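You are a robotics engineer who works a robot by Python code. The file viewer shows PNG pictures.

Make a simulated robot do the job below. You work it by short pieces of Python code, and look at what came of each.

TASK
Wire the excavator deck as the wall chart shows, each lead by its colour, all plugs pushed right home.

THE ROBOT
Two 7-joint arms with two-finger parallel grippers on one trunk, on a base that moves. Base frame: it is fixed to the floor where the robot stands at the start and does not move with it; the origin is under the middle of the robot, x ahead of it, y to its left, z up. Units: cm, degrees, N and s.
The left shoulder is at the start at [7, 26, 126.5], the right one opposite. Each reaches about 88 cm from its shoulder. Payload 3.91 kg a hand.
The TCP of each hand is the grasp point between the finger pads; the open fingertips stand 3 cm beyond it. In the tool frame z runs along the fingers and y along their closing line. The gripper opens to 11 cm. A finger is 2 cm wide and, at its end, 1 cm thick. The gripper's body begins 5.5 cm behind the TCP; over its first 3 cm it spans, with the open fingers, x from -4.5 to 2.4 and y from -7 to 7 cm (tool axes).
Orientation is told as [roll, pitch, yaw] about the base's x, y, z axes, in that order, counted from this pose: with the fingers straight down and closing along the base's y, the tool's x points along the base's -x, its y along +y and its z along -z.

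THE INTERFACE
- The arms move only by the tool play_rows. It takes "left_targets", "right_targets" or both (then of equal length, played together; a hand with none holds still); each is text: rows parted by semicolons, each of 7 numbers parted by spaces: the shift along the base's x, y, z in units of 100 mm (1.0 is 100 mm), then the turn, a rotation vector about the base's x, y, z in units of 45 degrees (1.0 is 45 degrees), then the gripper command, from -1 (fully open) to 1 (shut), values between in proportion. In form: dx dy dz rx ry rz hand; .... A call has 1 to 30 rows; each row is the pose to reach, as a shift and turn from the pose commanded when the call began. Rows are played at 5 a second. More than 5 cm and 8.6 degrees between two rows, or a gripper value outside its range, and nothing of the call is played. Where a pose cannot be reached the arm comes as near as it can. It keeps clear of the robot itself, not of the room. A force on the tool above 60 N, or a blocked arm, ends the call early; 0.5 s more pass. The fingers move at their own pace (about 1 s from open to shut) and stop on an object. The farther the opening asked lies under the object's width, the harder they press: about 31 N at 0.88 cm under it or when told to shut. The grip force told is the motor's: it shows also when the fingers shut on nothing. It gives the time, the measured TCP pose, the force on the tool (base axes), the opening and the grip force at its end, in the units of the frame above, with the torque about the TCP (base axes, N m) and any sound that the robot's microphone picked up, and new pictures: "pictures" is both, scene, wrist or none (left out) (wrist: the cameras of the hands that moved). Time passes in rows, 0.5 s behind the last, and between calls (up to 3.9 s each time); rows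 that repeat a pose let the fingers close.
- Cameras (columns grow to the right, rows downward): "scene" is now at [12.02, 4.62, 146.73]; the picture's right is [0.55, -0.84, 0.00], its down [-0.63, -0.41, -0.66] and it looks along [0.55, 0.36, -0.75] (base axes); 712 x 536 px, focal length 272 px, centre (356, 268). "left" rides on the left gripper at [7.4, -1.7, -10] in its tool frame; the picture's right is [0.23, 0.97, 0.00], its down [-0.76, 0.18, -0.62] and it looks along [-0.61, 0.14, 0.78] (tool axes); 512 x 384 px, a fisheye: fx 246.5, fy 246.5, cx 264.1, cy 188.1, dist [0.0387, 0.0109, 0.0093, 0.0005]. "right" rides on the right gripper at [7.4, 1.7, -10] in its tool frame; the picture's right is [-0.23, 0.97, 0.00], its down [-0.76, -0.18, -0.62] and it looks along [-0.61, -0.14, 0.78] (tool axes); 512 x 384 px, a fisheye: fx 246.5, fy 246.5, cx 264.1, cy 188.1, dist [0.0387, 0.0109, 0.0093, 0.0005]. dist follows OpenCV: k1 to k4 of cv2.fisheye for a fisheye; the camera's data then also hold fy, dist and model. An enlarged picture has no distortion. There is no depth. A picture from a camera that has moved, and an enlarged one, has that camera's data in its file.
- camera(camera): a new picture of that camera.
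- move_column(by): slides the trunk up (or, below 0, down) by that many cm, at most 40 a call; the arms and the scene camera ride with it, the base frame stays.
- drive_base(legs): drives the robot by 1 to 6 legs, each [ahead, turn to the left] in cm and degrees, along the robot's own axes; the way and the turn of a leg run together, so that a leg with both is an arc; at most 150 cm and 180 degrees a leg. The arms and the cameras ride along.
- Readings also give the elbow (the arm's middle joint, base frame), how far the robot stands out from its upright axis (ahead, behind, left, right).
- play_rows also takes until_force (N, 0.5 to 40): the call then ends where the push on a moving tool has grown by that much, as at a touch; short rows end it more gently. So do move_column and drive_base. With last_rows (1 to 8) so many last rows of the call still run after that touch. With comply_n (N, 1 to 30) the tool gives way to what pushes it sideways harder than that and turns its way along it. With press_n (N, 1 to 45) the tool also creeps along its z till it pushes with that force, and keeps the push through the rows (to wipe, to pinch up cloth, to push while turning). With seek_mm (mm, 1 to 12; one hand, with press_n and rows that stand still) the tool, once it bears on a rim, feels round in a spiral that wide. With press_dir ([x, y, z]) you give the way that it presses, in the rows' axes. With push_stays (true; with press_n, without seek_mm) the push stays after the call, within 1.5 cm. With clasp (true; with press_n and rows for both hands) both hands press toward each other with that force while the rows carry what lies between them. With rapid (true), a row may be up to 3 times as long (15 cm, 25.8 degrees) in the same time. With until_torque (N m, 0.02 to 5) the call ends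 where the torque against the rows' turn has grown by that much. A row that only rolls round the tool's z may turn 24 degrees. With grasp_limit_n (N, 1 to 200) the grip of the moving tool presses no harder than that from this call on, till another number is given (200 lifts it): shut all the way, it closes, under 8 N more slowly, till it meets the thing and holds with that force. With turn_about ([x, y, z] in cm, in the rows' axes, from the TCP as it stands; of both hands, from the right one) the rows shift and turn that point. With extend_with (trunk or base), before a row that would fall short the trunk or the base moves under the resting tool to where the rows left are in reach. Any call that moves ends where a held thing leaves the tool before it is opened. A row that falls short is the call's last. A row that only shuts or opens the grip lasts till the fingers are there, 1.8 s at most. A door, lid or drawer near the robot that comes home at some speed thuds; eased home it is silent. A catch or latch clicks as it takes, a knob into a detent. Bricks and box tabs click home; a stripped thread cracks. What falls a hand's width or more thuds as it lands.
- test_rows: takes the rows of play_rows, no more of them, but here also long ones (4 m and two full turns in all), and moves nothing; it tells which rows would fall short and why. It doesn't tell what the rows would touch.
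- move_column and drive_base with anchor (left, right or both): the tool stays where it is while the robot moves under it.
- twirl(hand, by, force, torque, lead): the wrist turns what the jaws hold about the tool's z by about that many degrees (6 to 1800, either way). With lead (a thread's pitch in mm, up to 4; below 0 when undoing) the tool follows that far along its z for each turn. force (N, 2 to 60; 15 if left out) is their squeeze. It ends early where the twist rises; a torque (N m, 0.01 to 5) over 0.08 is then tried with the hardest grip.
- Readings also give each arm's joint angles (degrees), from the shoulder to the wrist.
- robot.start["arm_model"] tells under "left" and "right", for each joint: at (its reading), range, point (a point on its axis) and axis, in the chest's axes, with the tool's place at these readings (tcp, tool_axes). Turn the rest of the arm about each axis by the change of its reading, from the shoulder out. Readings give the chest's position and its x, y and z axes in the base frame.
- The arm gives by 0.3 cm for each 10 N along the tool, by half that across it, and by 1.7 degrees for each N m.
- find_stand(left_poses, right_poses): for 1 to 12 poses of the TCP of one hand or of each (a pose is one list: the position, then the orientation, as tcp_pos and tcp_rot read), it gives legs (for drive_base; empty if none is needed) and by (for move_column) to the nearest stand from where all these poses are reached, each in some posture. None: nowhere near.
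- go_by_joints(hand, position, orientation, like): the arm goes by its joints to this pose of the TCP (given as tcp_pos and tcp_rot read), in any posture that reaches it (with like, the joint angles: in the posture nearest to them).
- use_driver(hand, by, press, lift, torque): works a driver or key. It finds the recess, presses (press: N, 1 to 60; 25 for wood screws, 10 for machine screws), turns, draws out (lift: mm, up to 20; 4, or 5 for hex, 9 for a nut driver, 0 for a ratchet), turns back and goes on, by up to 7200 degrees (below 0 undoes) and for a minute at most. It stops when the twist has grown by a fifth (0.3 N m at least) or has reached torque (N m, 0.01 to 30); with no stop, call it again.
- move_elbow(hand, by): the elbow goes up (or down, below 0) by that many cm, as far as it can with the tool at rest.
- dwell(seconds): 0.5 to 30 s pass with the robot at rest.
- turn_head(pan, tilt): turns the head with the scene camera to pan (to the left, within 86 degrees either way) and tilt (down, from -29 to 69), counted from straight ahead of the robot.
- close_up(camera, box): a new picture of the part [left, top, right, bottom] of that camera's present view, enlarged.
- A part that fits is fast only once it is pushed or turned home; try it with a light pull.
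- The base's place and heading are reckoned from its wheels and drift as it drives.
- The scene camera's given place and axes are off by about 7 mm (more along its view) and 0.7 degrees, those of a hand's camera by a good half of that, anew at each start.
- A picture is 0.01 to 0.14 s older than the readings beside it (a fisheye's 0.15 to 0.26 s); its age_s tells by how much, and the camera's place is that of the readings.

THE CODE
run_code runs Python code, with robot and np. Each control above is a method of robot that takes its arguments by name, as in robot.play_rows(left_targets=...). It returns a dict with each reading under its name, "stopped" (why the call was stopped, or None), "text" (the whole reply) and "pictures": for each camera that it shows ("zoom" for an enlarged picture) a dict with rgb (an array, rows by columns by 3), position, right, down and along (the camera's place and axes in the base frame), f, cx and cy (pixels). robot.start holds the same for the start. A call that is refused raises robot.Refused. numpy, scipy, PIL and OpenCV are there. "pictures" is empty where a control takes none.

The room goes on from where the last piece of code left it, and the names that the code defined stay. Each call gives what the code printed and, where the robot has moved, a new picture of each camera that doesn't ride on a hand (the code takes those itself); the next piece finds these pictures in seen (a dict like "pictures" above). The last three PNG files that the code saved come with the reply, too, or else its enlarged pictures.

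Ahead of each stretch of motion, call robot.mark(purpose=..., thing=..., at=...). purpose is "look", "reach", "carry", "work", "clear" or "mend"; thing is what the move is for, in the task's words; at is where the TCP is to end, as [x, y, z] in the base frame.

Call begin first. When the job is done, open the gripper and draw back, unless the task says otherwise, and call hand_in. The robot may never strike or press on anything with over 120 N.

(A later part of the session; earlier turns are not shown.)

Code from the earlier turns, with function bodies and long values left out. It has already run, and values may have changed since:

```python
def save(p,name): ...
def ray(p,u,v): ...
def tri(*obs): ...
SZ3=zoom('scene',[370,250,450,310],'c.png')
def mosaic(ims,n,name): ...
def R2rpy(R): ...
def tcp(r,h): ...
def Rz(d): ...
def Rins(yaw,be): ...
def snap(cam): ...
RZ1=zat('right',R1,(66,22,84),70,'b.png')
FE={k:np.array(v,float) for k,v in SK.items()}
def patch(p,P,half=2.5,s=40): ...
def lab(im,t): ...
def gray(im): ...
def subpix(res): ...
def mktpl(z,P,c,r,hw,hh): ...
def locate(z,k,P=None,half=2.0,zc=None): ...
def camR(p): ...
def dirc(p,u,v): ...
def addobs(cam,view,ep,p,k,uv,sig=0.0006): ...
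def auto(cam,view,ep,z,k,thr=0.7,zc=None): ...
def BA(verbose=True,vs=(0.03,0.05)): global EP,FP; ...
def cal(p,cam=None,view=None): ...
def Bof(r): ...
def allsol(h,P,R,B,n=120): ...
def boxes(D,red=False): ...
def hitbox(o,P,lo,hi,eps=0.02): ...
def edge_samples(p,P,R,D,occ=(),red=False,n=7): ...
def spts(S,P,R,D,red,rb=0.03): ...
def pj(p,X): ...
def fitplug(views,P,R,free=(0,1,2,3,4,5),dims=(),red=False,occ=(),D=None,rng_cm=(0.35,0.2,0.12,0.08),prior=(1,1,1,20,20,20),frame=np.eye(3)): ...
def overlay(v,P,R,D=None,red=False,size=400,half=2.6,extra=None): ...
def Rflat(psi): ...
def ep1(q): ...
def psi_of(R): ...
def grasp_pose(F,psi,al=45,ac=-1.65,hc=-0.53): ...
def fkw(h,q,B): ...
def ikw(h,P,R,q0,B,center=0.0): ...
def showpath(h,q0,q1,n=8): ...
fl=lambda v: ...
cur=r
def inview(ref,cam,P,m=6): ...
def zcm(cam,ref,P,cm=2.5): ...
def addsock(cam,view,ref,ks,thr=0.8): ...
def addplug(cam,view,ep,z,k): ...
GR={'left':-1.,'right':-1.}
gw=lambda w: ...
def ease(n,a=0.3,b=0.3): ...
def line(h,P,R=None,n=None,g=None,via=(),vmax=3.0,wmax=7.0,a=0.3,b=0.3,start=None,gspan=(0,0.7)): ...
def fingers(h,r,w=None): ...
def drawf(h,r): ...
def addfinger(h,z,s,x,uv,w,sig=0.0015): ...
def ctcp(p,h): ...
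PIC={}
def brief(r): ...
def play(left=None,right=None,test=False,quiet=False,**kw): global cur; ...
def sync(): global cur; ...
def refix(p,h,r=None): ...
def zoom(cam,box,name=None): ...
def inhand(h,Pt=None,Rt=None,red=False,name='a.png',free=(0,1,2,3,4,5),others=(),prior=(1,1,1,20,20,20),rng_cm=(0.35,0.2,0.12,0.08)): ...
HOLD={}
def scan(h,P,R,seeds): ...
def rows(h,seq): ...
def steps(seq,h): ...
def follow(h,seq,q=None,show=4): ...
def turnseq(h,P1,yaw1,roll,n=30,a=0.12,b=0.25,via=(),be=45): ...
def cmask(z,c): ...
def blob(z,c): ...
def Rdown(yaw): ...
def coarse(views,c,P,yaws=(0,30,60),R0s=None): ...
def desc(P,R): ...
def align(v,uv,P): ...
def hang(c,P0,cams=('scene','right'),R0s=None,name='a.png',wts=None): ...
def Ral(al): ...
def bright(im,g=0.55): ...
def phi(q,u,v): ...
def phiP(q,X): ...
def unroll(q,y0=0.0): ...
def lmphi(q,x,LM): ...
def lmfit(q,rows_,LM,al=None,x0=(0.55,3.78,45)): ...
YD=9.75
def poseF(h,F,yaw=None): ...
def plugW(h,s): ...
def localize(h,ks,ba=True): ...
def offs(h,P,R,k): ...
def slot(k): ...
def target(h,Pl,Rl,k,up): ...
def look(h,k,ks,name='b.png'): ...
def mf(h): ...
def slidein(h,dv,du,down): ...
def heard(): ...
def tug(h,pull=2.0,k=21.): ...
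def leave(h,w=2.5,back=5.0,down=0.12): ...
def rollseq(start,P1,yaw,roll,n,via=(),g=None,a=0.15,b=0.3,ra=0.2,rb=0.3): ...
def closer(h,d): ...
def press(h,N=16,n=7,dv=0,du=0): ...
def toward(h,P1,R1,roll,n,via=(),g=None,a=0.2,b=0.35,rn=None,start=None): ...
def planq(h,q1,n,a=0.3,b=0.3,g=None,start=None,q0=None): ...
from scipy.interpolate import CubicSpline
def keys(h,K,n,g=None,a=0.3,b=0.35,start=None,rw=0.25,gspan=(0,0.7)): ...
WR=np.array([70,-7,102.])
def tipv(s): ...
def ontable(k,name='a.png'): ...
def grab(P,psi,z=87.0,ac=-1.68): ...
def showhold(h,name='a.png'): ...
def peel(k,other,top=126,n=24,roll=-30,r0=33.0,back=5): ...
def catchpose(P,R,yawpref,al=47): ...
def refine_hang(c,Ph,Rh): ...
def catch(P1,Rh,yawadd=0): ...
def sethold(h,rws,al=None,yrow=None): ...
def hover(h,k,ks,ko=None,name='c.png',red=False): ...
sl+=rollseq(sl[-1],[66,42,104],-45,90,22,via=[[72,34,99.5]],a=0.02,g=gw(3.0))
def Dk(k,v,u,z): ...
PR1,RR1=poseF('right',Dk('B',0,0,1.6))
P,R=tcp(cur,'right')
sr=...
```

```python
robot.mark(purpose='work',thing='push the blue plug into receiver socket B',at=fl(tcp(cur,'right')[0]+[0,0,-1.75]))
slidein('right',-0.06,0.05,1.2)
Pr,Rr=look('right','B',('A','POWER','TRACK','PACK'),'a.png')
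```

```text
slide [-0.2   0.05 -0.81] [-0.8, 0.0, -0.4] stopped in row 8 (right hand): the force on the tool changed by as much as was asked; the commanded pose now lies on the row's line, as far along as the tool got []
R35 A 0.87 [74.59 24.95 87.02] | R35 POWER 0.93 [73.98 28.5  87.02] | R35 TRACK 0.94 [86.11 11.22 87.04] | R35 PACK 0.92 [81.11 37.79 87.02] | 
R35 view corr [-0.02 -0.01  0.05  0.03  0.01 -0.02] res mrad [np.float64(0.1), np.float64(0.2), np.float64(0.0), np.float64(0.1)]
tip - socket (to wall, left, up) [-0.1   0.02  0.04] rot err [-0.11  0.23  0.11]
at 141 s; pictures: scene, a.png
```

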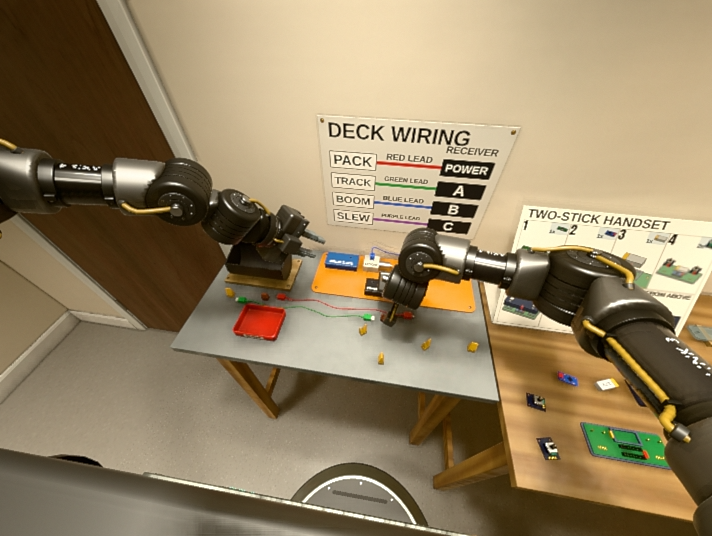

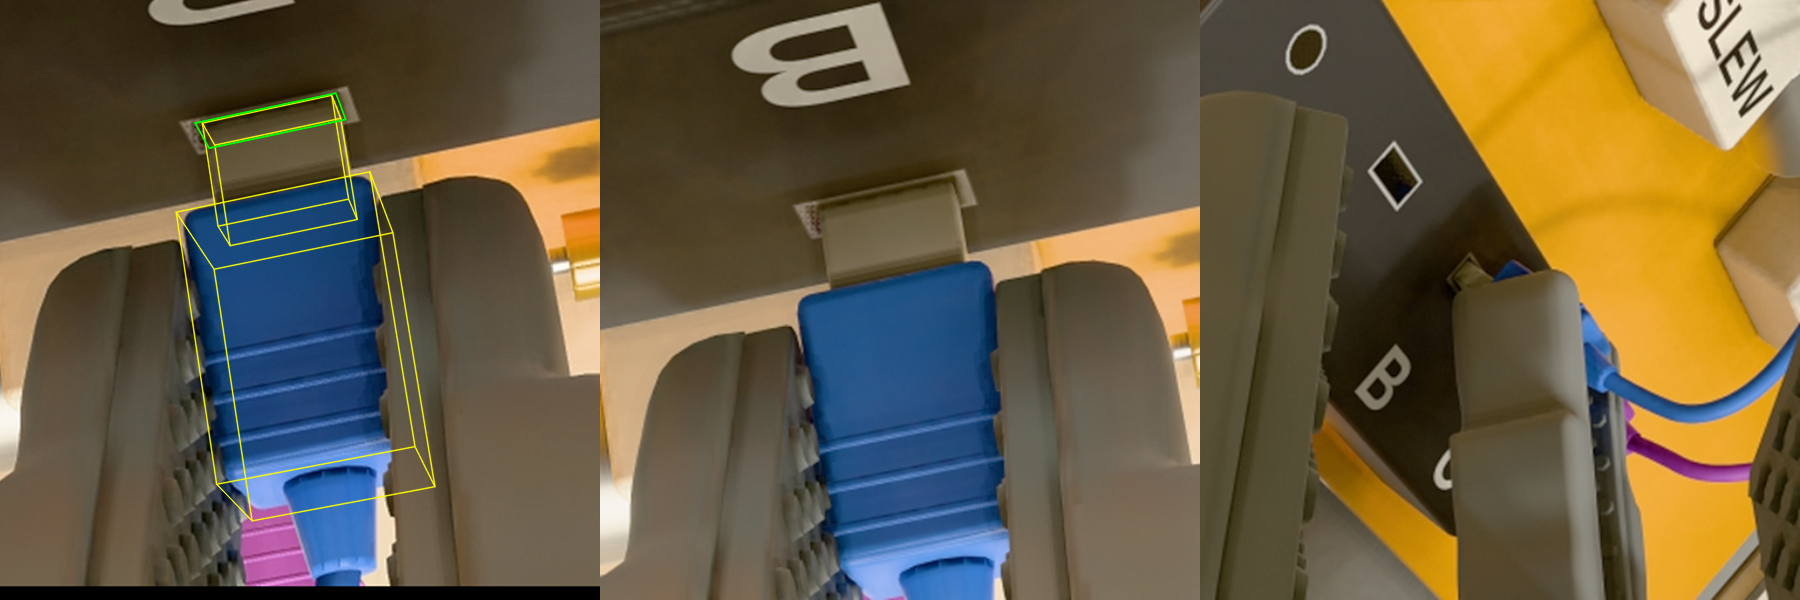

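```python
def nudge(h,dv,du):
    P,R=tcp(cur,h); d=Rz(YD)@np.array([dv,du,0]); play(**{h:[(P+d,R,1.0),(P+d+[0,0,-0.12],R,1.0)]},quiet=True); print('nudge',tcp(cur,h)[0]-P,cur[h+'_ft_force'])
nudge('right',0.11,-0.02)
Pr,Rr=look('right','B',('A','POWER','TRACK','PACK'),'a.png')
dd=Rz(-YD)@(Pr+Rr@HOLD['right'][0]-FE['B'])
if abs(dd[0])<0.08 and abs(dd[1])<0.08:
    press('right',n=9); Pr,Rr=look('right','B',('A','POWER','TRACK','PACK'),'b.png')
    if heard()==['heard: snap']:
        tug('right',pull=2,k=19); Pr,Rr=look('right','B',('A','POWER','TRACK','PACK'),'c.png')
```

```text
nudge [ 0.09  0.01 -0.01] [-3.7, -1.3, 1.2]
R36 A 0.88 [74.49 24.9  87.02] | R36 POWER 0.93 [73.87 28.41 87.02] | R36 TRACK 0.94 [85.88 11.34 87.04] | R36 PACK 0.91 [80.93 37.61 87.02] | 
R36 view corr [ 0.    0.05 -0.02  0.01 -0.04 -0.02] res mrad [np.float64(0.1), np.float64(0.2), np.float64(0.1), np.float64(0.2)]
tip - socket (to wall, left, up) [-0.08  0.02  0.09] rot err [-0.19  0.42  0.14]
press [-0.08 -0.04 -0.93] [-5.2, -3.6, 15.0] None ['heard: snap']
R37 A 0.86 [74.34 24.82 87.02] | R37 POWER 0.88 [73.73 28.3  87.01] | R37 TRACK 0.93 [85.62 11.38 87.04] | R37 PACK 0.88 [80.68 37.38 87.02] | 
R37 view corr [ 0.04  0.08 -0.01 -0.01 -0.01  0.  ] res mrad [np.float64(0.1), np.float64(0.1), np.float64(0.0), np.float64(0.1)]
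tip - socket (to wall, left, up) [-0.09  0.04 -0.77] rot err [-0.16 -0.29  0.06]
tug 0.89 [0.03 0.04 0.1 ] [-4.29 -1.91 -2.88] None []
R38 A 0.89 [74.48 24.9  87.02] | R38 POWER 0.91 [73.89 28.45 87.01] | R38 TRACK 0.93 [85.84 11.34 87.03] | R38 PACK 0.89 [80.9  37.64 87.02] | 
R38 view corr [ 0.    0.02  0.03 -0.05 -0.05 -0.03] res mrad [np.float64(0.2), np.float64(0.2), np.float64(0.1), np.float64(0.1)]
tip - socket (to wall, left, up) [-0.1   0.03 -0.77] rot err [-0.2   0.73  0.18]
at 145 s; pictures: scene, a.png, b.png, c.png
```

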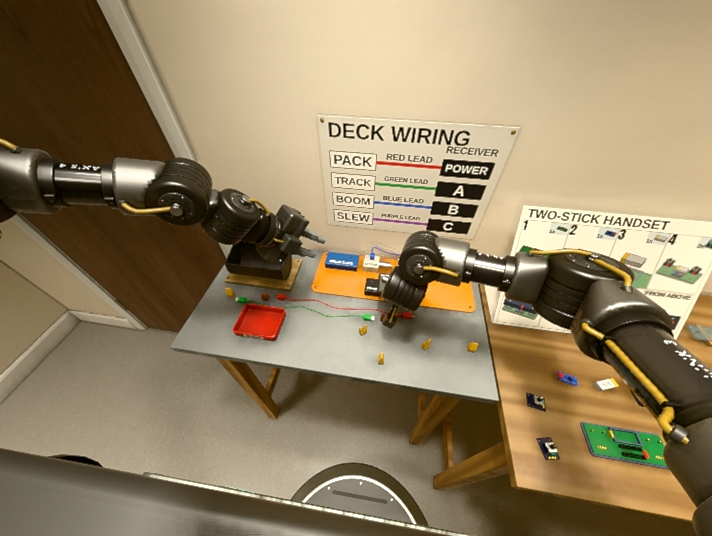

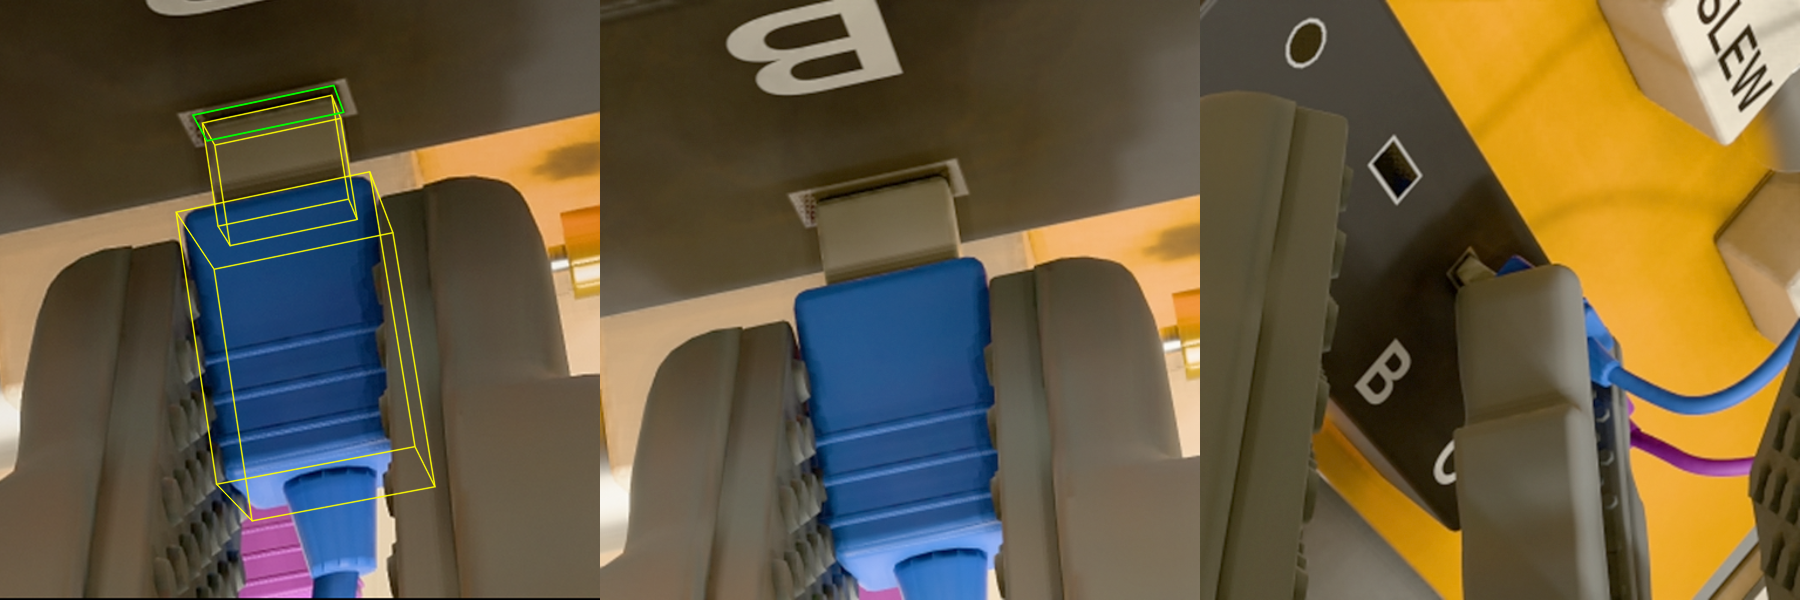

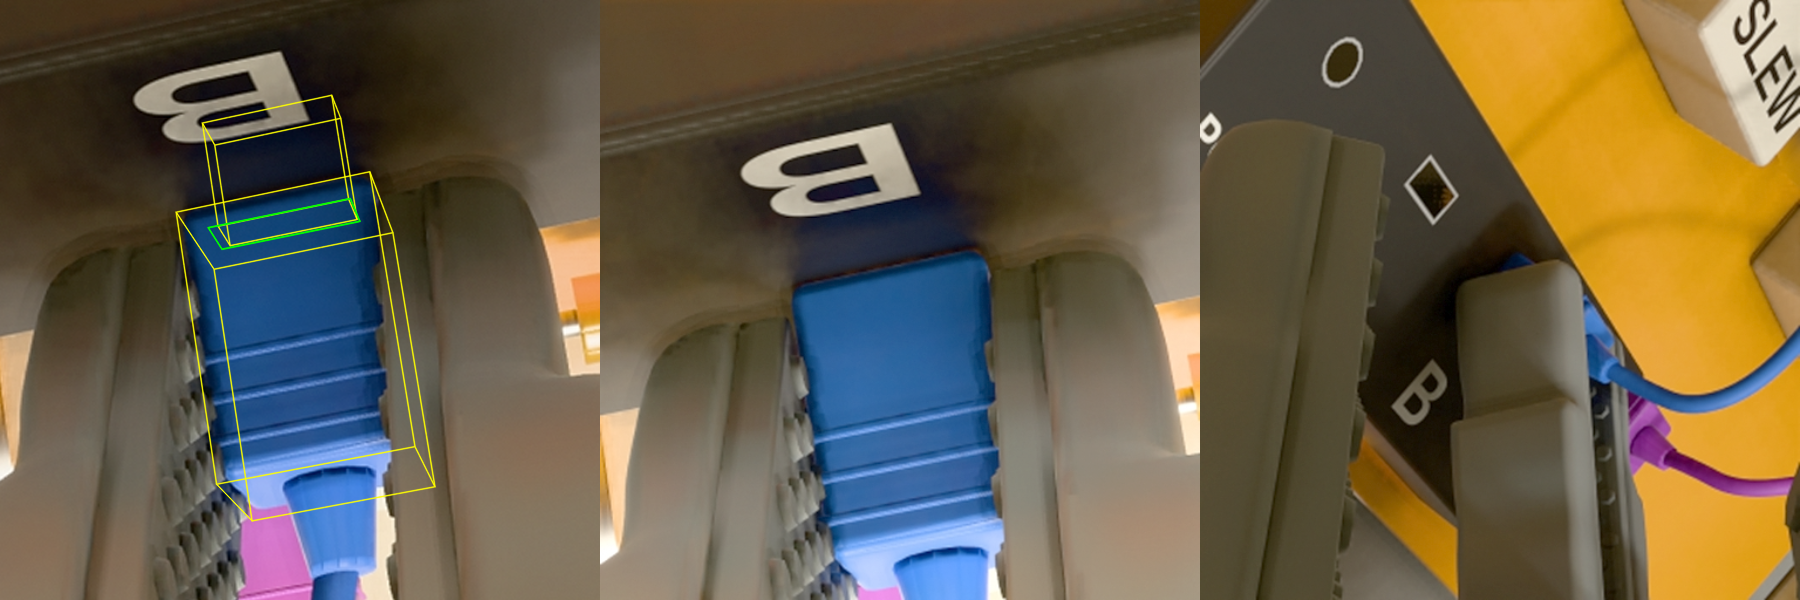

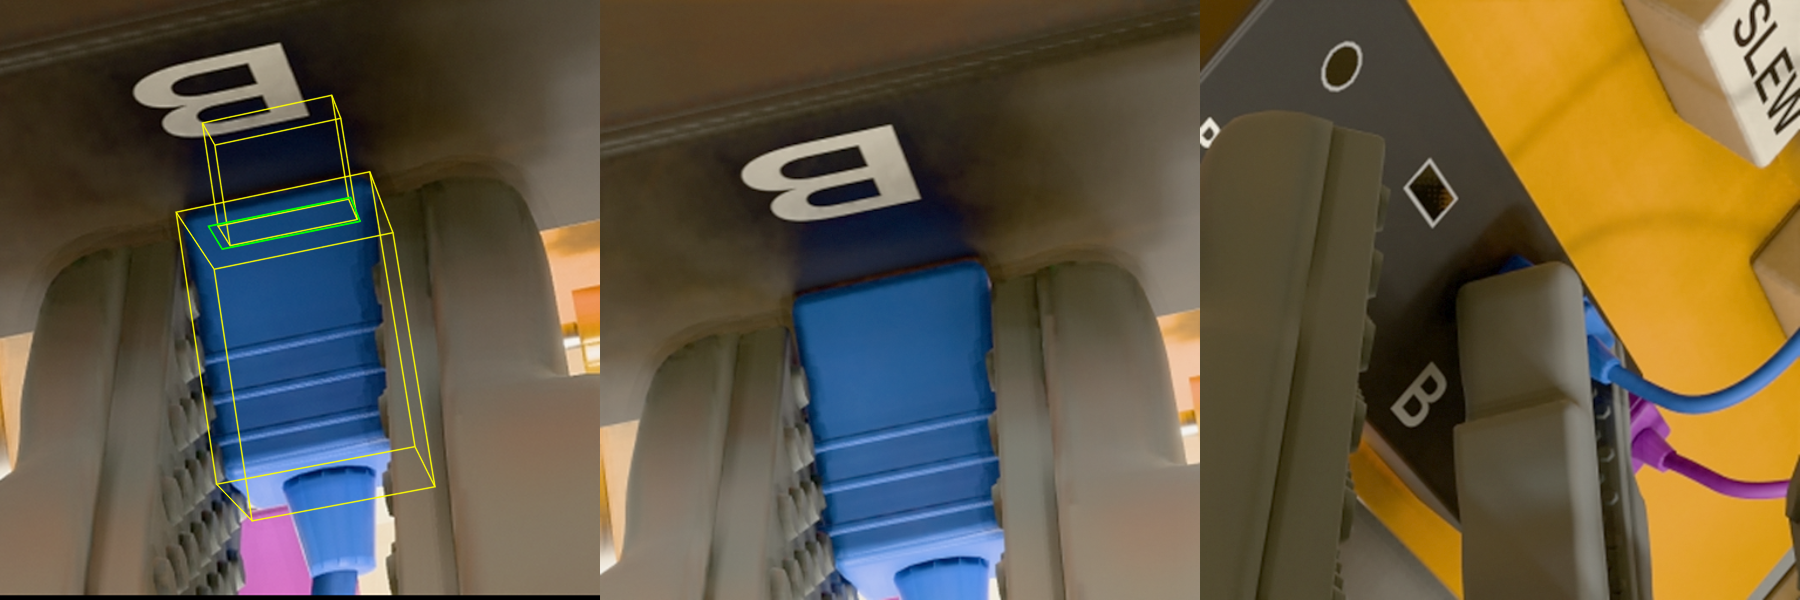

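```python
def rightout(k):
    sr=leave('right',w=2.15,down=0.15,back=3.0); sr=[(sr[0][0],sr[0][1],1.0)]+sr
    y=FE[k][1]-17.8
    return sr+keys('right',[([70.3-0.17*y,14.5+y,93.8],Rins(30,42)),([69.6,4+y/2,98.5],Rins(52,45)),(WR,Rins(65,47))],18,g=gw(3.6),a=0.08,start=sr[-1],gspan=(0.4,1))
sr=rightout('B')
P,R=tcp(cur,'left'); Pg,Rg=grasp_pose(FE['gR'],-79.8,ac=-1.78); Pg[2]=87.0; print(Pg)
sl=[(P,R,GR['left'])]*9+toward('left',Pg+[0,0,1.6],Rg,90,21,via=[[63.5,35,100.5],Pg+[-0.1,0.8,7]],g=gw(2.35),rn=19,a=0.4,b=0.3)
print(steps(sl,'left'),steps(sr,'right')); follow('left',sl,show=5); follow('right',sr,show=3)
print([round(np.linalg.norm(a[0]-b[0])) for a,b in zip(sl,sr+[sr[-1]]*9)]); print([round(float(tipv(s)),1) for s in sr])
t=play(left=sl,right=sr,test=True)
```

```text
[63.45 29.04 87.  ]
(30, np.float64(1.6665968023196964), np.float64(8.515599946180567)) (25, np.float64(2.477472909905189), np.float64(8.146088595928024))
4 [ 66.  42. 104.] [ 101.   47. -114.  117.  -30.  -16.   16.] 0.0
9 [ 66.  42. 104.] [ 101.   47. -114.  116.  -30.  -15.   15.] 0.0
14 [ 65.  39. 103.] [ 100.   45. -117.  115.  -25.   -8.  -19.] 0.0
19 [63. 33. 99.] [  96.   37. -120.  111.  -19.   -2.  -60.] 0.0
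24 [63. 29. 92.] [  90.   28. -126.   99.  -11.    9. -101.] 0.0
29 [63. 29. 89.] [  87.   25. -129.   94.   -9.   12. -110.] 0.0
2 [73. 21. 90.] [ 71.   8. -92.  88. -72. -60. 162.] 0.0
5 [72. 21. 91.] [ 71.   8. -90.  92. -81. -60. 169.] 0.0
6 [71. 21. 92.] [ 72.   9. -89.  94. -81. -60. 169.] 0.63
8 [70. 19. 93.] [ 73.  15. -90. 103. -74. -57. 158.] 0.01
11 [69. 15. 95.] [ 74.  31. -90. 115. -52. -47. 124.] 0.0
14 [69.  9. 98.] [ 74.  46. -88. 120. -43. -35. 106.] 0.0
17 [ 70.   2. 100.] [ 74.  59. -86. 121. -39. -20.  92.] 0.0
20 [ 70.  -4. 101.] [ 75.  68. -85. 119. -38.  -5.  82.] 0.0
23 [ 70.  -7. 102.] [ 75.  71. -84. 116. -38.   2.  78.] 0.01
[26, 26, 26, 26, 26, 25, 25, 25, 26, 26, 27, 28, 29, 30, 31, 33, 34, 35, 36, 36, 37, 37, 38, 38, 38, 38, 39, 39, 39, 39]
[0.8, 0.8, 0.8, 0.6, 0.1, -0.5, -1.2, -1.4, -2.0, -2.5, -3.0, -3.4, -3.8, -4.0, -4.3, -4.5, -4.7, -4.9, -5.2, -5.5, -5.7, -5.8, -5.9, -5.9, -5.9]
every row is in reach
at 145 s; pictures: scene
```

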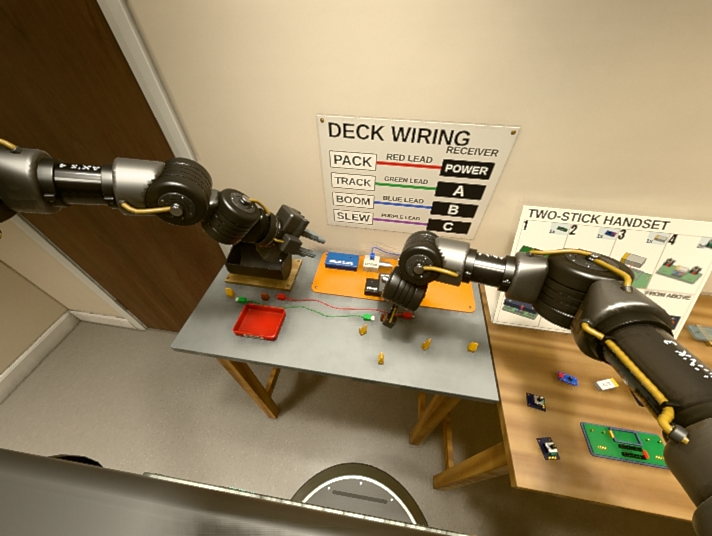

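```python
a_=ep1(cal(SZ3,'scene','S0')); b_=cal(RZ1,'right','R1'); ax=Rz(-79.8)
for nm,u,w in(('T2 tall',(141,172),(327,203)),('T2 short',(92,182),(347,181)),('T1 tall',(284,140),(266,266)),('T1 short',(315,164),(245,259))):
    X,e=tri((a_,*u),(b_,*w)); print(nm,X,e,'along,lateral from green',(ax.T@(X-FE['gR']))[:2],'from red',(ax.T@(X-FE['rR']))[:2])
robot.mark(purpose='reach',thing='green lead, first plug (right hand lets go of the B plug)',at=fl(Pg))
play(left=sl,right=sr)
Pb,psi=ontable('gR')
zoom('scene',[320,200,520,390],'b.png'); mosaic([PIC['left']['rgb'],PIC['right']['rgb']],2,'c.png')
```

```text
T2 tall [60.14 26.29 87.34] [0.09, 0.09] along,lateral from green [-1.07 -3.74] from red [-11.51  -5.95]
T2 short [58.58 27.21 87.75] [0.05, 0.05] along,lateral from green [-2.25 -5.12] from red [-12.69  -7.33]
T1 tall [64.53 23.18 86.78] [0.02, 0.02] along,lateral from green [2.77 0.03] from red [-7.67 -2.18]
T1 short [63.98 21.85 86.89] [0.09, 0.09] along,lateral from green [ 3.98 -0.75] from red [-6.46 -2.95]
left [63.36 28.99 88.66] [  0.1  44.8 100.4] F [0.4, -0.2, -0.6] w 2.35 g 0.1 q [  86.   26. -125.   94.  -12.   12. -111.]
right [ 70.29  -7.1  102.19] [  0.5 -47.6  64.4] F [0.2, -0.4, 0.7] w 3.57 g 0.0 q [ 76.  72. -84. 116. -38.   3.  78.]
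t 151.8 stopped None chest [13.48, 14.1, 126.08] []
gR [63.83 25.81 84.6 ] -80.6 [-0.19 -0.09  0.    0.    0.   -0.56] 0.008771039290065894
at 152 s; pictures: scene, a.png, b.png, c.png
```

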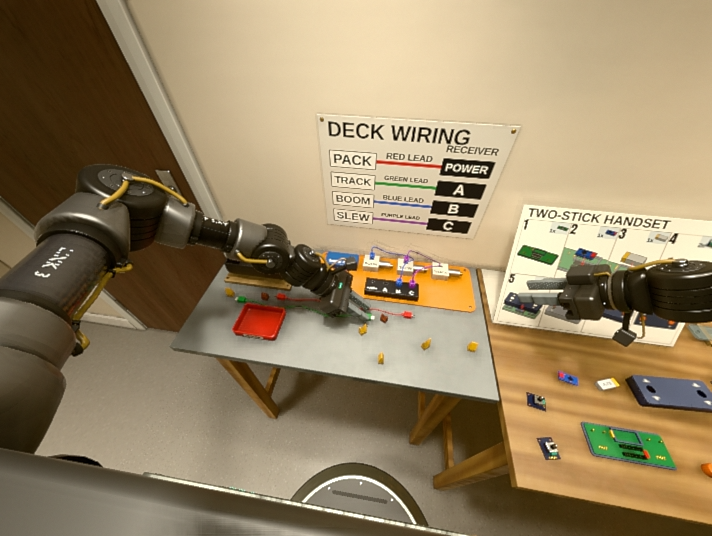

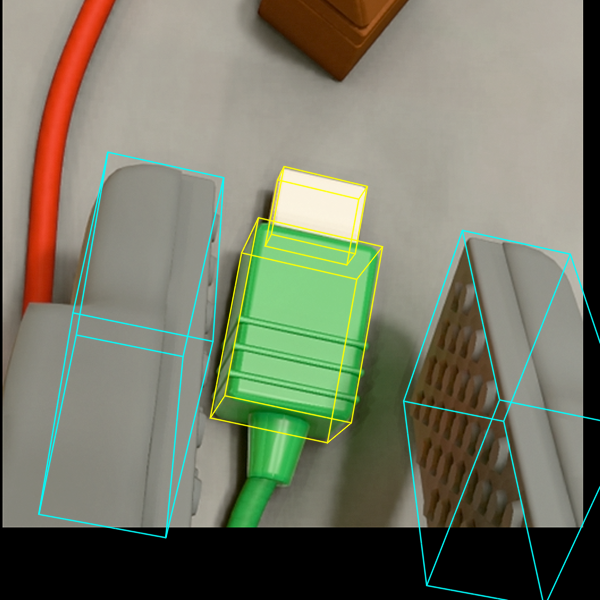

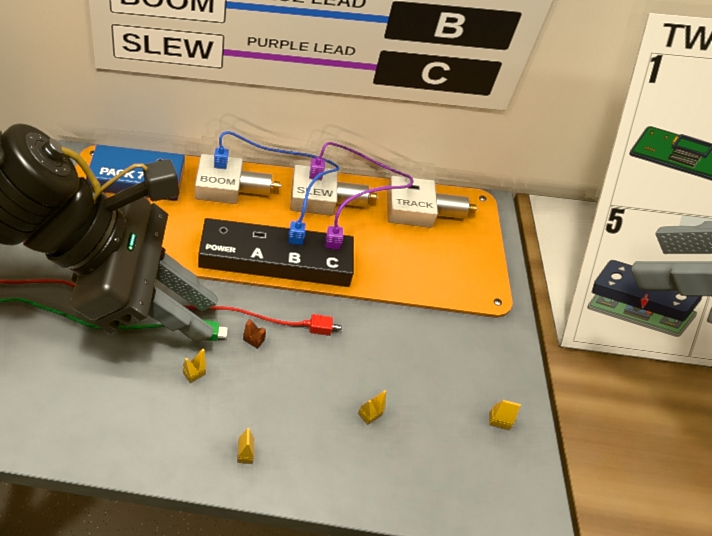

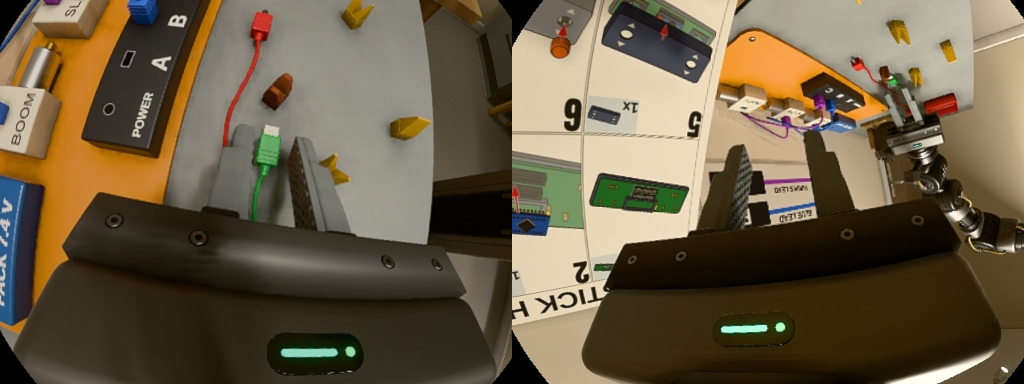

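```python
grab(Pb,-80.2,ac=-1.78); showhold('left')
zs=zoom('scene',[395,240,465,293],'b.png'); zr=zoom('right',[205,75,325,160],'c.png')
```

```text
down [63.32 29.04 86.99] [-0.1, 0.5, 0.3] None
left [63.34 29.03 86.96] [ 0.1 44.9 99.9] F [0.6, 0.2, 0.2] w 1.27 g 31.3 q [  84.   25. -125.   92.  -11.   12. -112.]
right [ 70.29  -7.08 102.2 ] [  0.5 -47.6  64.5] F [0.1, -0.2, -0.3] w 3.57 g 0.0 q [ 76.  72. -84. 116. -38.   3.  78.]
t 154.1 stopped None chest [13.48, 14.11, 126.08] []
at 154 s; pictures: scene, a.png, b.png, c.png
```

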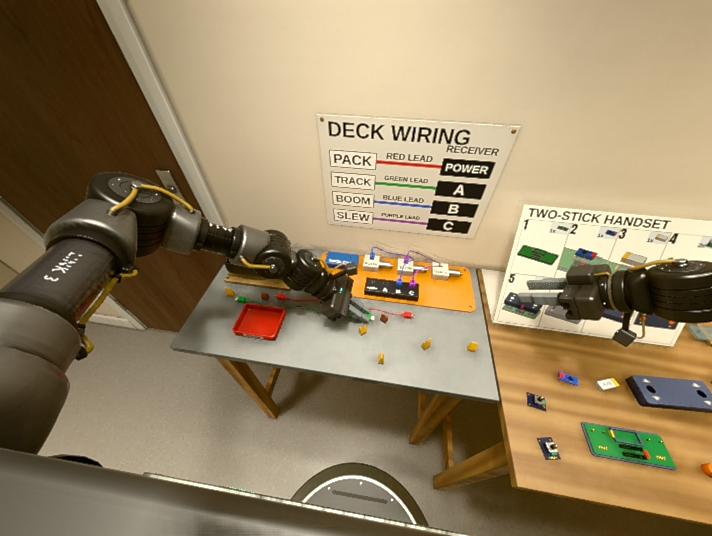

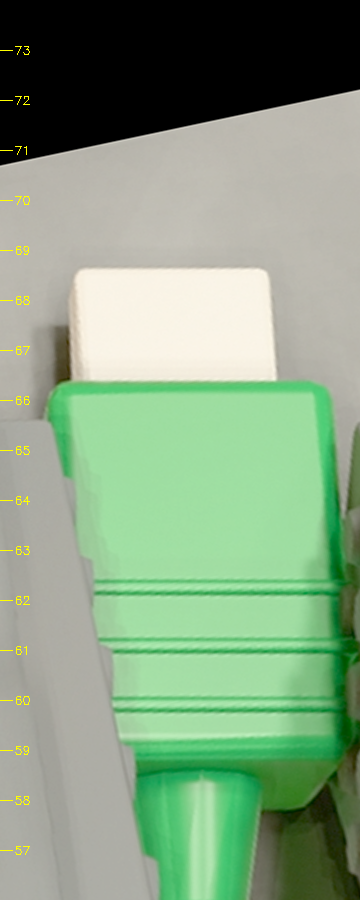

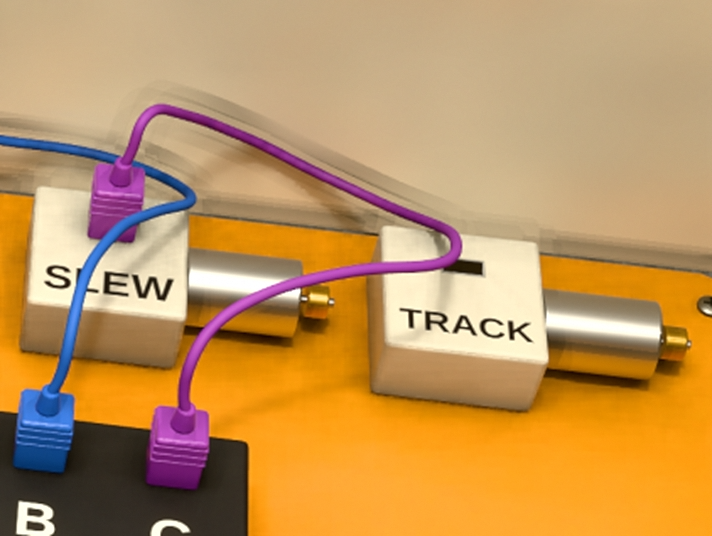

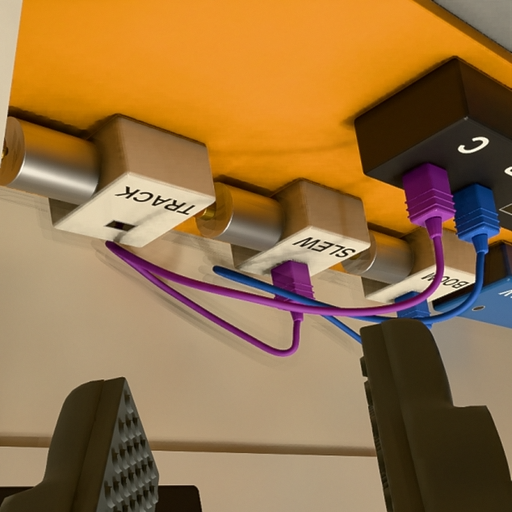

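```python
sethold('left',[268,381,589,648,707,771,810],45)
A_=cal(zs); B_=cal(zr)
def trace(pa,curveb):
    cb=np.array(curveb,float); t=np.r_[0,np.cumsum(np.linalg.norm(np.diff(cb,axis=0),axis=1))]; cb=CubicSpline(t,cb)(np.linspace(0,t[-1],300))
    for u in pa:
        es=[tri((A_,*u),(B_,*w)) for w in cb]; e=np.array([x[1][0] for x in es]); c=[i for i in range(1,299) if e[i]<=e[max(0,i-12):i+12].min() and e[i]<0.25]
        c=[i for j,i in enumerate(c) if j==0 or i-c[j-1]>15]
        print(u,[((Rz(-YD)@(es[i][0]-FE['TRACK'])).round(1).tolist(),float(e[i])) for i in c])
print('front strand'); trace([(185,385),(205,332),(255,297),(330,275),(400,267),(445,262),(457,245)],[(438,250),(437,285),(412,305),(340,311),(270,303),(200,286),(150,268),(108,245)])
print('rear strand'); trace([(457,245),(445,230),(400,210),(330,177),(260,142),(200,116),(160,107),(135,135)],[(108,245),(140,268),(190,302),(240,334),(280,354),(296,340),(297,320)])
```

```text
[ 0.52  3.91 45.01] [ 0.12  0.52 -0.65 -0.71  0.01 -0.63  1.45  0.25]
[0.57 0.   3.82]
front strand
(185, 385) [([-9.0, 8.4, 3.5], 0.01)]
(205, 332) [([-8.2, 8.1, 4.8], 0.0)]
(255, 297) [([-7.1, 6.9, 5.2], 0.01)]
(330, 275) [([-5.7, 4.9, 4.9], 0.01)]
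(400, 267) [([-4.8, 2.9, 4.6], 0.0)]
(445, 262) [([-4.0, 1.6, 4.2], 0.0)]
(457, 245) [([-2.1, 0.9, 3.0], 0.0), ([0.6, 0.2, 0.5], 0.19)]
rear strand
(457, 245) [([0.8, 0.1, 0.3], 0.19), ([-5.9, 2.0, 6.8], 0.0)]
(445, 230) [([1.3, 0.5, 0.2], 0.05), ([-1.0, 1.0, 2.5], 0.13), ([-2.1, 1.3, 3.7], 0.14), ([-5.4, 2.2, 6.8], 0.0)]
(400, 210) [([2.6, 1.6, -0.5], 0.02), ([0.0, 2.2, 2.1], 0.11), ([-4.4, 3.3, 6.4], 0.0)]
(330, 177) [([3.5, 3.7, -0.4], 0.0), ([1.7, 4.0, 1.4], 0.05), ([-2.8, 5.0, 5.7], 0.01)]
(260, 142) [([3.8, 5.9, 0.4], 0.04), ([0.3, 6.5, 3.8], 0.0), ([-0.9, 6.7, 4.9], 0.0)]
(200, 116) [([5.6, 7.6, -0.5], 0.07), ([2.8, 8.0, 2.1], 0.07), ([1.4, 8.2, 3.5], 0.0), ([0.7, 8.3, 4.2], 0.0)]
(160, 107) [([7.7, 8.6, -2.3], 0.0), ([6.2, 8.8, -0.8], 0.03), ([0.9, 9.4, 4.1], 0.0)]
(135, 135) [([0.2, 10.0, 3.6], 0.0)]
at 154 s; pictures: none, as the robot has not moved
```

```python
s1=peel('gR','gL',top=128,n=26,roll=0,back=3.5); print(steps(s1,'left')); follow('left',s1,show=3)
t=play(left=s1,test=True)
```

```text
(26, np.float64(2.763815099106291), np.float64(0.0))
2 [63. 30. 89.] [  86.   27. -125.   95.  -12.   12. -112.] 0.01
5 [63. 31. 94.] [  93.   31. -124.  101.  -15.   14. -109.] 0.0
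8 [ 62.  35. 102.] [ 102.   37. -123.  106.  -20.   19. -106.] 0.0
11 [ 62.  40. 108.] [ 112.   44. -124.  108.  -25.   27. -105.] 0.0
14 [ 61.  45. 114.] [ 121.   50. -125.  106.  -30.   38. -108.] 0.0
17 [ 59.  52. 119.] [ 129.   54. -129.  100.  -38.   50. -115.] 0.0
20 [ 59.  56. 124.] [ 137.   54. -133.   93.  -45.   60. -121.] 0.0
23 [ 59.  58. 127.] [ 141.   52. -135.   88.  -48.   66. -124.] 0.0
every row is in reach
at 154 s; pictures: scene
```

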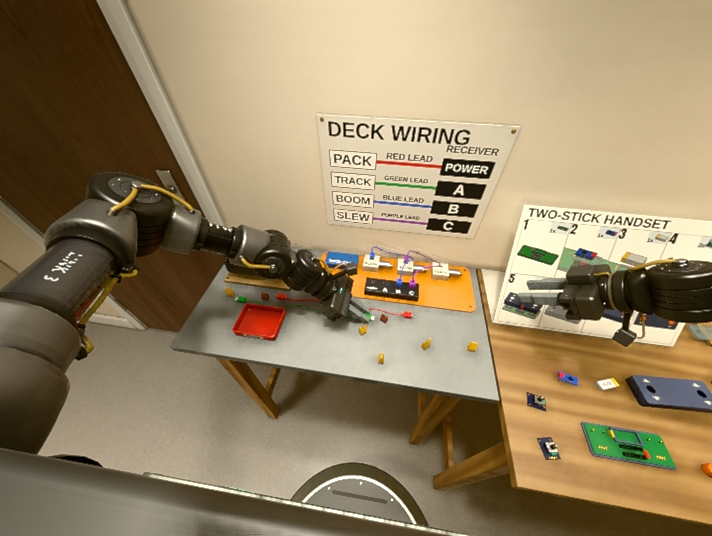

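```python
s1=line('left',[58.6,56.3,128],via=[[63.1,31.3,93.5],[62.3,36.5,104],[60.6,46,112.5],[59,54.3,117],[58.6,56.3,122]],n=30,a=0.22,b=0.35)
print(steps(s1,'left'),[p.round(0).tolist() for p,_,_ in s1[::3]])
P,R=tcp(cur,'left'); off=R@(HOLD['left'][0]-2*HOLD['left'][1][:,0]); A=FE['gL']-2*Rz(99)[:,0]; print([round(float(np.linalg.norm(p+off-A)),1) for p,_,_ in s1[::2]])
t=play(left=s1,test=True)
if 'every row is in reach' in t['text']:
    robot.mark(purpose='carry',thing='green lead',at=[64.5,32,125.5])
    play(left=s1); zoom('scene',[150,130,420,380],'a.png')
```

```text
(30, np.float64(2.547266480851109), np.float64(6.878485965772861e-15)) [[63.0, 29.0, 87.0], [63.0, 30.0, 90.0], [63.0, 32.0, 96.0], [63.0, 35.0, 102.0], [62.0, 40.0, 108.0], [61.0, 46.0, 112.0], [59.0, 52.0, 115.0], [59.0, 56.0, 121.0], [59.0, 56.0, 125.0], [59.0, 56.0, 128.0]]
[32.8, 32.4, 31.7, 31.1, 30.7, 30.6, 30.5, 30.3, 29.8, 29.9, 32.4, 35.8, 38.6, 40.4, 41.3]
every row is in reach
left [ 58.69  56.15 127.97] [ 0.1 44.9 99.5] F [0.6, -0.7, 0.6] w 1.27 g 31.1 q [ 136.   53. -125.   88.  -57.   62. -126.]
right [ 70.28  -7.07 102.2 ] [  0.4 -47.6  64.5] F [-0.1, 0.4, 0.6] w 3.57 g 0.0 q [ 76.  72. -85. 116. -38.   3.  77.]
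t 160.4 stopped None chest [13.32, 14.12, 126.54] []
at 161 s; pictures: scene, a.png
```

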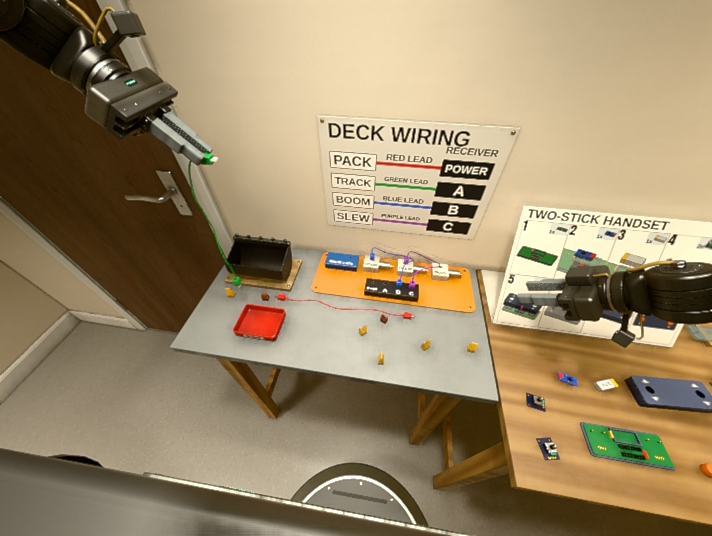

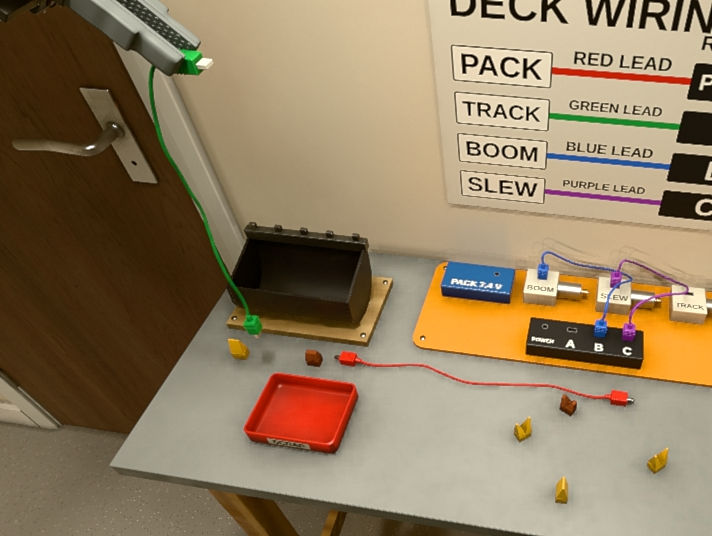

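```python
s2=turnseq('left',[64.5,31,125.5],-38,-180,n=30,a=0.08,b=0.17); pp=line('left',[64.5,31,125.5],n=30,a=0.3,b=0.35,via=[[60.5,43,127]])
s2=[(p[0],s[1],s[2]) for p,s in zip(pp,s2)]; print(steps(s2,'left')); follow('left',s2,show=7)
t=play(left=s2,test=True)
if 'every row is in reach' in t['text']:
    play(left=s2); zoom('scene',[230,100,530,400],'b.png'); save(PIC['right'],'c.png')
```

```text
(30, np.float64(1.2874764640518197), np.float64(8.074073840614163))
6 [ 59.  53. 128.] [ 129.   57. -108.   98.  -57.   48.  -69.] 0.0
13 [ 60.  44. 127.] [121.  54. -96. 112. -52.  28.   5.] 0.0
20 [ 63.  36. 126.] [118.  43. -91. 117. -53.  10.  74.] 0.0
27 [ 64.  31. 126.] [117.  34. -89. 118. -58.  -1. 130.] 0.01
every row is in reach
left [ 64.44  31.15 125.5 ] [ -0.2 -44.8 -38.2] F [-0.2, 0.7, 0.4] w 1.27 g 31.2 q [118.  34. -90. 118. -57.  -1. 133.]
right [ 70.29  -7.09 102.2 ] [  0.5 -47.6  64.4] F [-0.5, 0.4, 0.0] w 3.57 g 0.1 q [ 76.  72. -85. 116. -38.   3.  77.]
t 167.0 stopped None chest [13.31, 14.12, 126.36] []
at 168 s; pictures: scene, b.png, c.png
```

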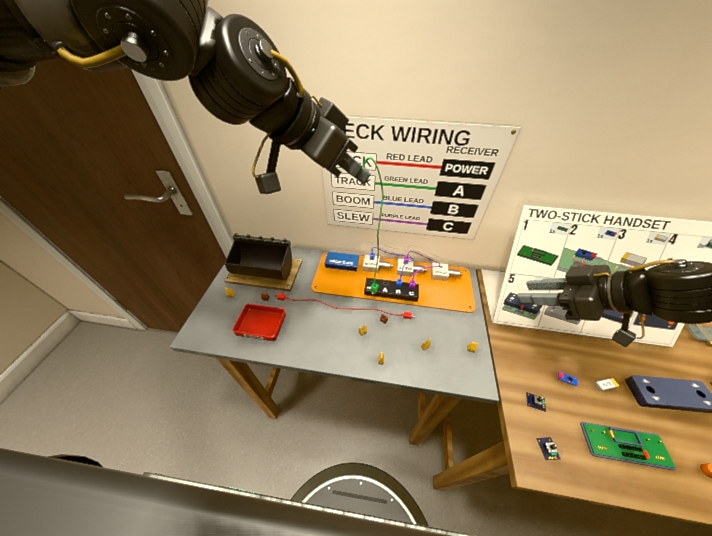

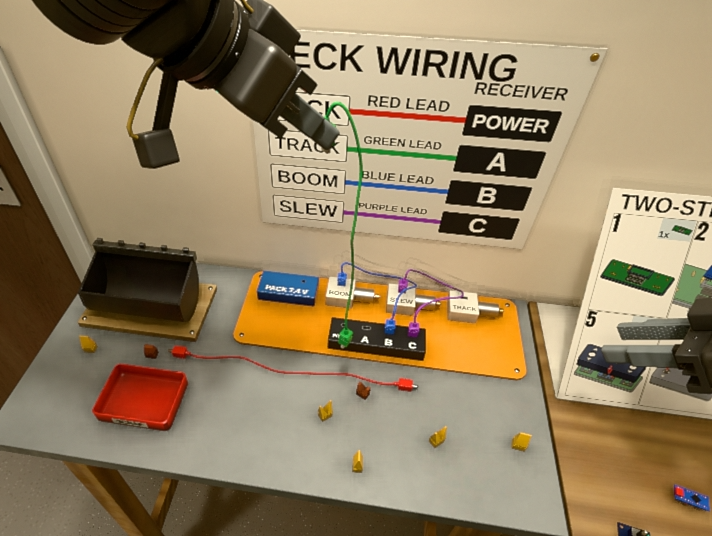

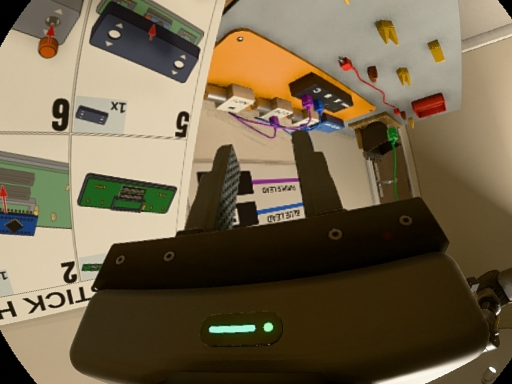

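```python
sync(); res=hang('g',np.array([66.2,26.4,95.1]))
```

```text
blob [66.23 26.19 95.1 ] [0.1, 0.1]
0.314 P [66.1  26.62 94.02] axis [-0.06  0.34 -0.94] tilt 20.3 yaw -11.7 0.032
0.314 P [66.26 26.46 93.91] axis [ 0.07  0.21 -0.98] tilt 12.6 yaw -103.1 0.025
at 169 s; pictures: a.png
```

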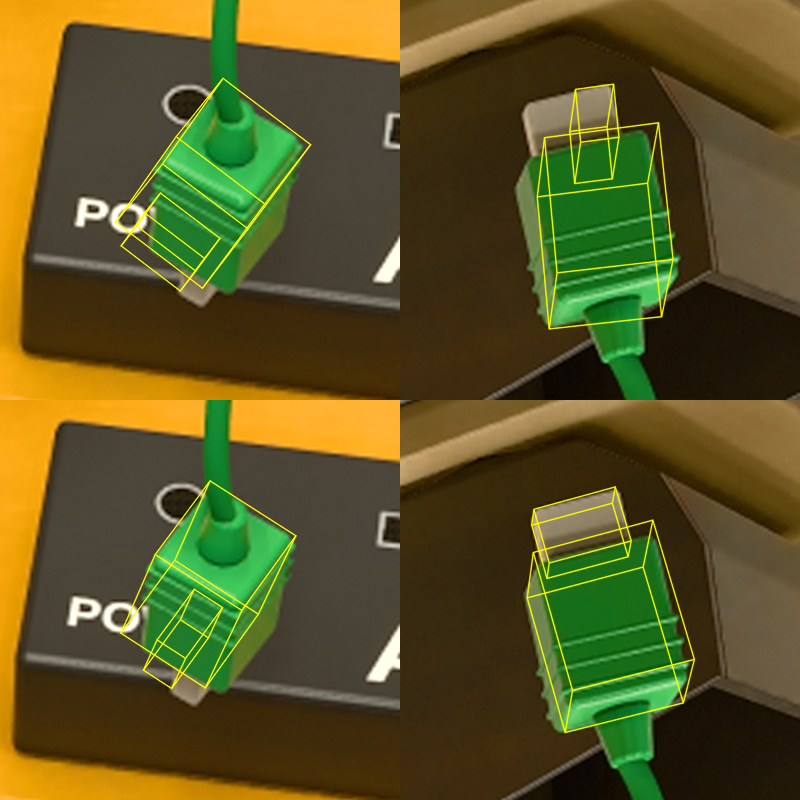

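```python
def hang2(c,P0,yaws,name='a.png'):
    vs=[cal(zcm(k,PIC[k],P0,3.5)) for k in('scene','right')]; bl=[blob(v,c) for v in vs]
    Pc,e=tri(*[(v,*b) for v,b in zip(vs,bl)]); print('blob',Pc,e)
    o,d=ray(vs[1],*bl[1]); Pc=o+d*((Pc-o)@d); vs=[align(v,b,Pc) for v,b in zip(vs,bl)]; out=[]
    for y in yaws:
        R=Rdown(y); P=Pc+1.05*R[:,0]; vv=[]
        for v in vs:
            dd=P-v['position']; dd/=np.linalg.norm(dd); e1=np.cross(dd,[0,0,1]); e1/=np.linalg.norm(e1); fr=np.stack([e1,np.cross(dd,e1),dd],1)
            P1=fitplug([v],P,R,free=(0,1),frame=fr,red=c=='r',rng_cm=(0.3,0.2,0.12))[0]; v=dict(v); v['position']=v['position']-(P1-P); vv.append(v)
        a=fitplug(vv,P,R,red=c=='r',rng_cm=(0.18,0.12,0.08,0.08),prior=(1,1,1,3,3,10)); print(y,desc(a[0],a[1]),round(a[4],4)); out.append((a[4],a[0],a[1],vv))
    out.sort(key=lambda t:t[0]); _,P,R,vv=out[0]
    mosaic([overlay(v,P,R,red=c=='r',size=500) for v in vv],2,name); return P,R
Ph,Rh=hang2('g',np.array([66.2,26.2,95.1]),(60,72,84))
```

```text
blob [66.23 26.19 95.1 ] [0.11, 0.11]
60 P [66.17 26.24 93.99] axis [ 0.01  0.05 -1.  ] tilt 2.7 yaw 74.1 0.0072
72 P [66.15 26.18 93.99] axis [ 0.01  0.05 -1.  ] tilt 2.8 yaw 73.7 0.0086
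84 P [66.18 26.18 93.99] axis [ 0.01  0.05 -1.  ] tilt 3.0 yaw 73.9 0.0084
at 169 s; pictures: a.png
```

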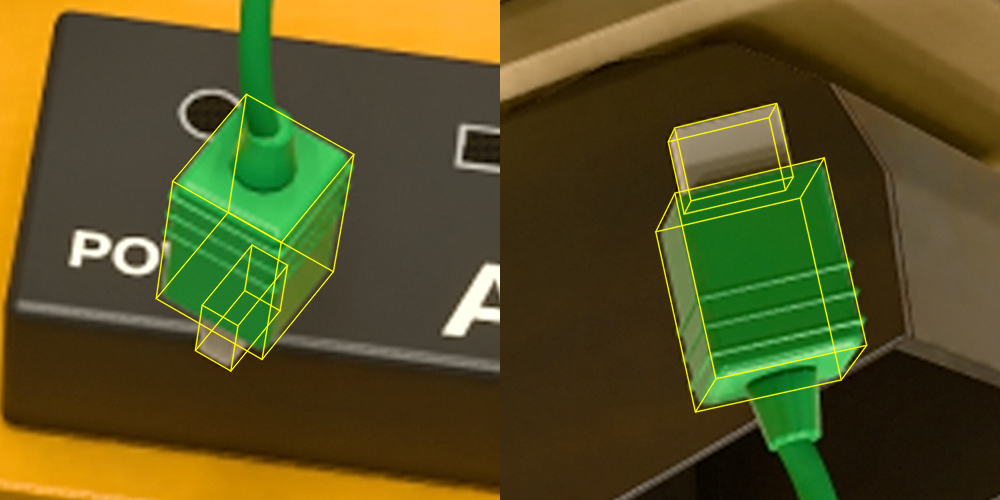

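```python
Pc,Rc,Rh=catchpose(Ph,Rh,60); print(Pc,R2rpy(Rc)); pre=Pc-3.0*Rc[:,2]
s=line('right',pre,Rc,g=gw(3.6),via=[Pc-7*Rc[:,2]+[0.4,-4,-1]],vmax=3.2); print(steps(s,'right')); follow('right',s)
t=play(right=s,test=True)
if 'every row is in reach' in t['text']:
    robot.mark(purpose='reach',thing='green lead, second plug',at=fl(Pc))
    play(right=s); P1,P3=refine_hang('g',Ph,Rh)
```

```text
[65.63 24.3  97.08] [  0.42 -45.68  73.77]
(14, np.float64(3.1507998278240352), np.float64(0.9696072735778877))
3 [ 68.  -1. 102.] [ 76.  66. -85. 121. -39.  -5.  83.] 0.0
7 [ 65.  11. 102.] [ 77.  49. -86. 124. -43. -18.  93.] 0.0
11 [ 65.  21. 100.] [ 76.  32. -88. 114. -43. -22.  94.] 0.0
every row is in reach
left [ 64.46  31.14 125.52] [ -0.2 -44.7 -37.9] F [-0.1, -1.3, -0.3] w 1.27 g 30.7 q [118.  33. -90. 118. -58.  -1. 134.]
right [64.93 22.23 99.09] [ -0.2 -45.9  74. ] F [0.1, -1.5, 0.5] w 3.57 g 0.0 q [ 76.  30. -89. 113. -42. -23.  94.]
t 172.6 stopped None chest [13.31, 14.12, 126.39] []
hand cam only [67.   26.72 93.68] 0.011719895635076676
with turn P [66.85 26.42 93.83] axis [ 0.03  0.05 -1.  ] tilt 3.7 yaw 76.9 0.004681028503048081
both [66.97 26.66 93.7 ] 0.017035407693658577
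at 173 s; pictures: scene, a.png
```

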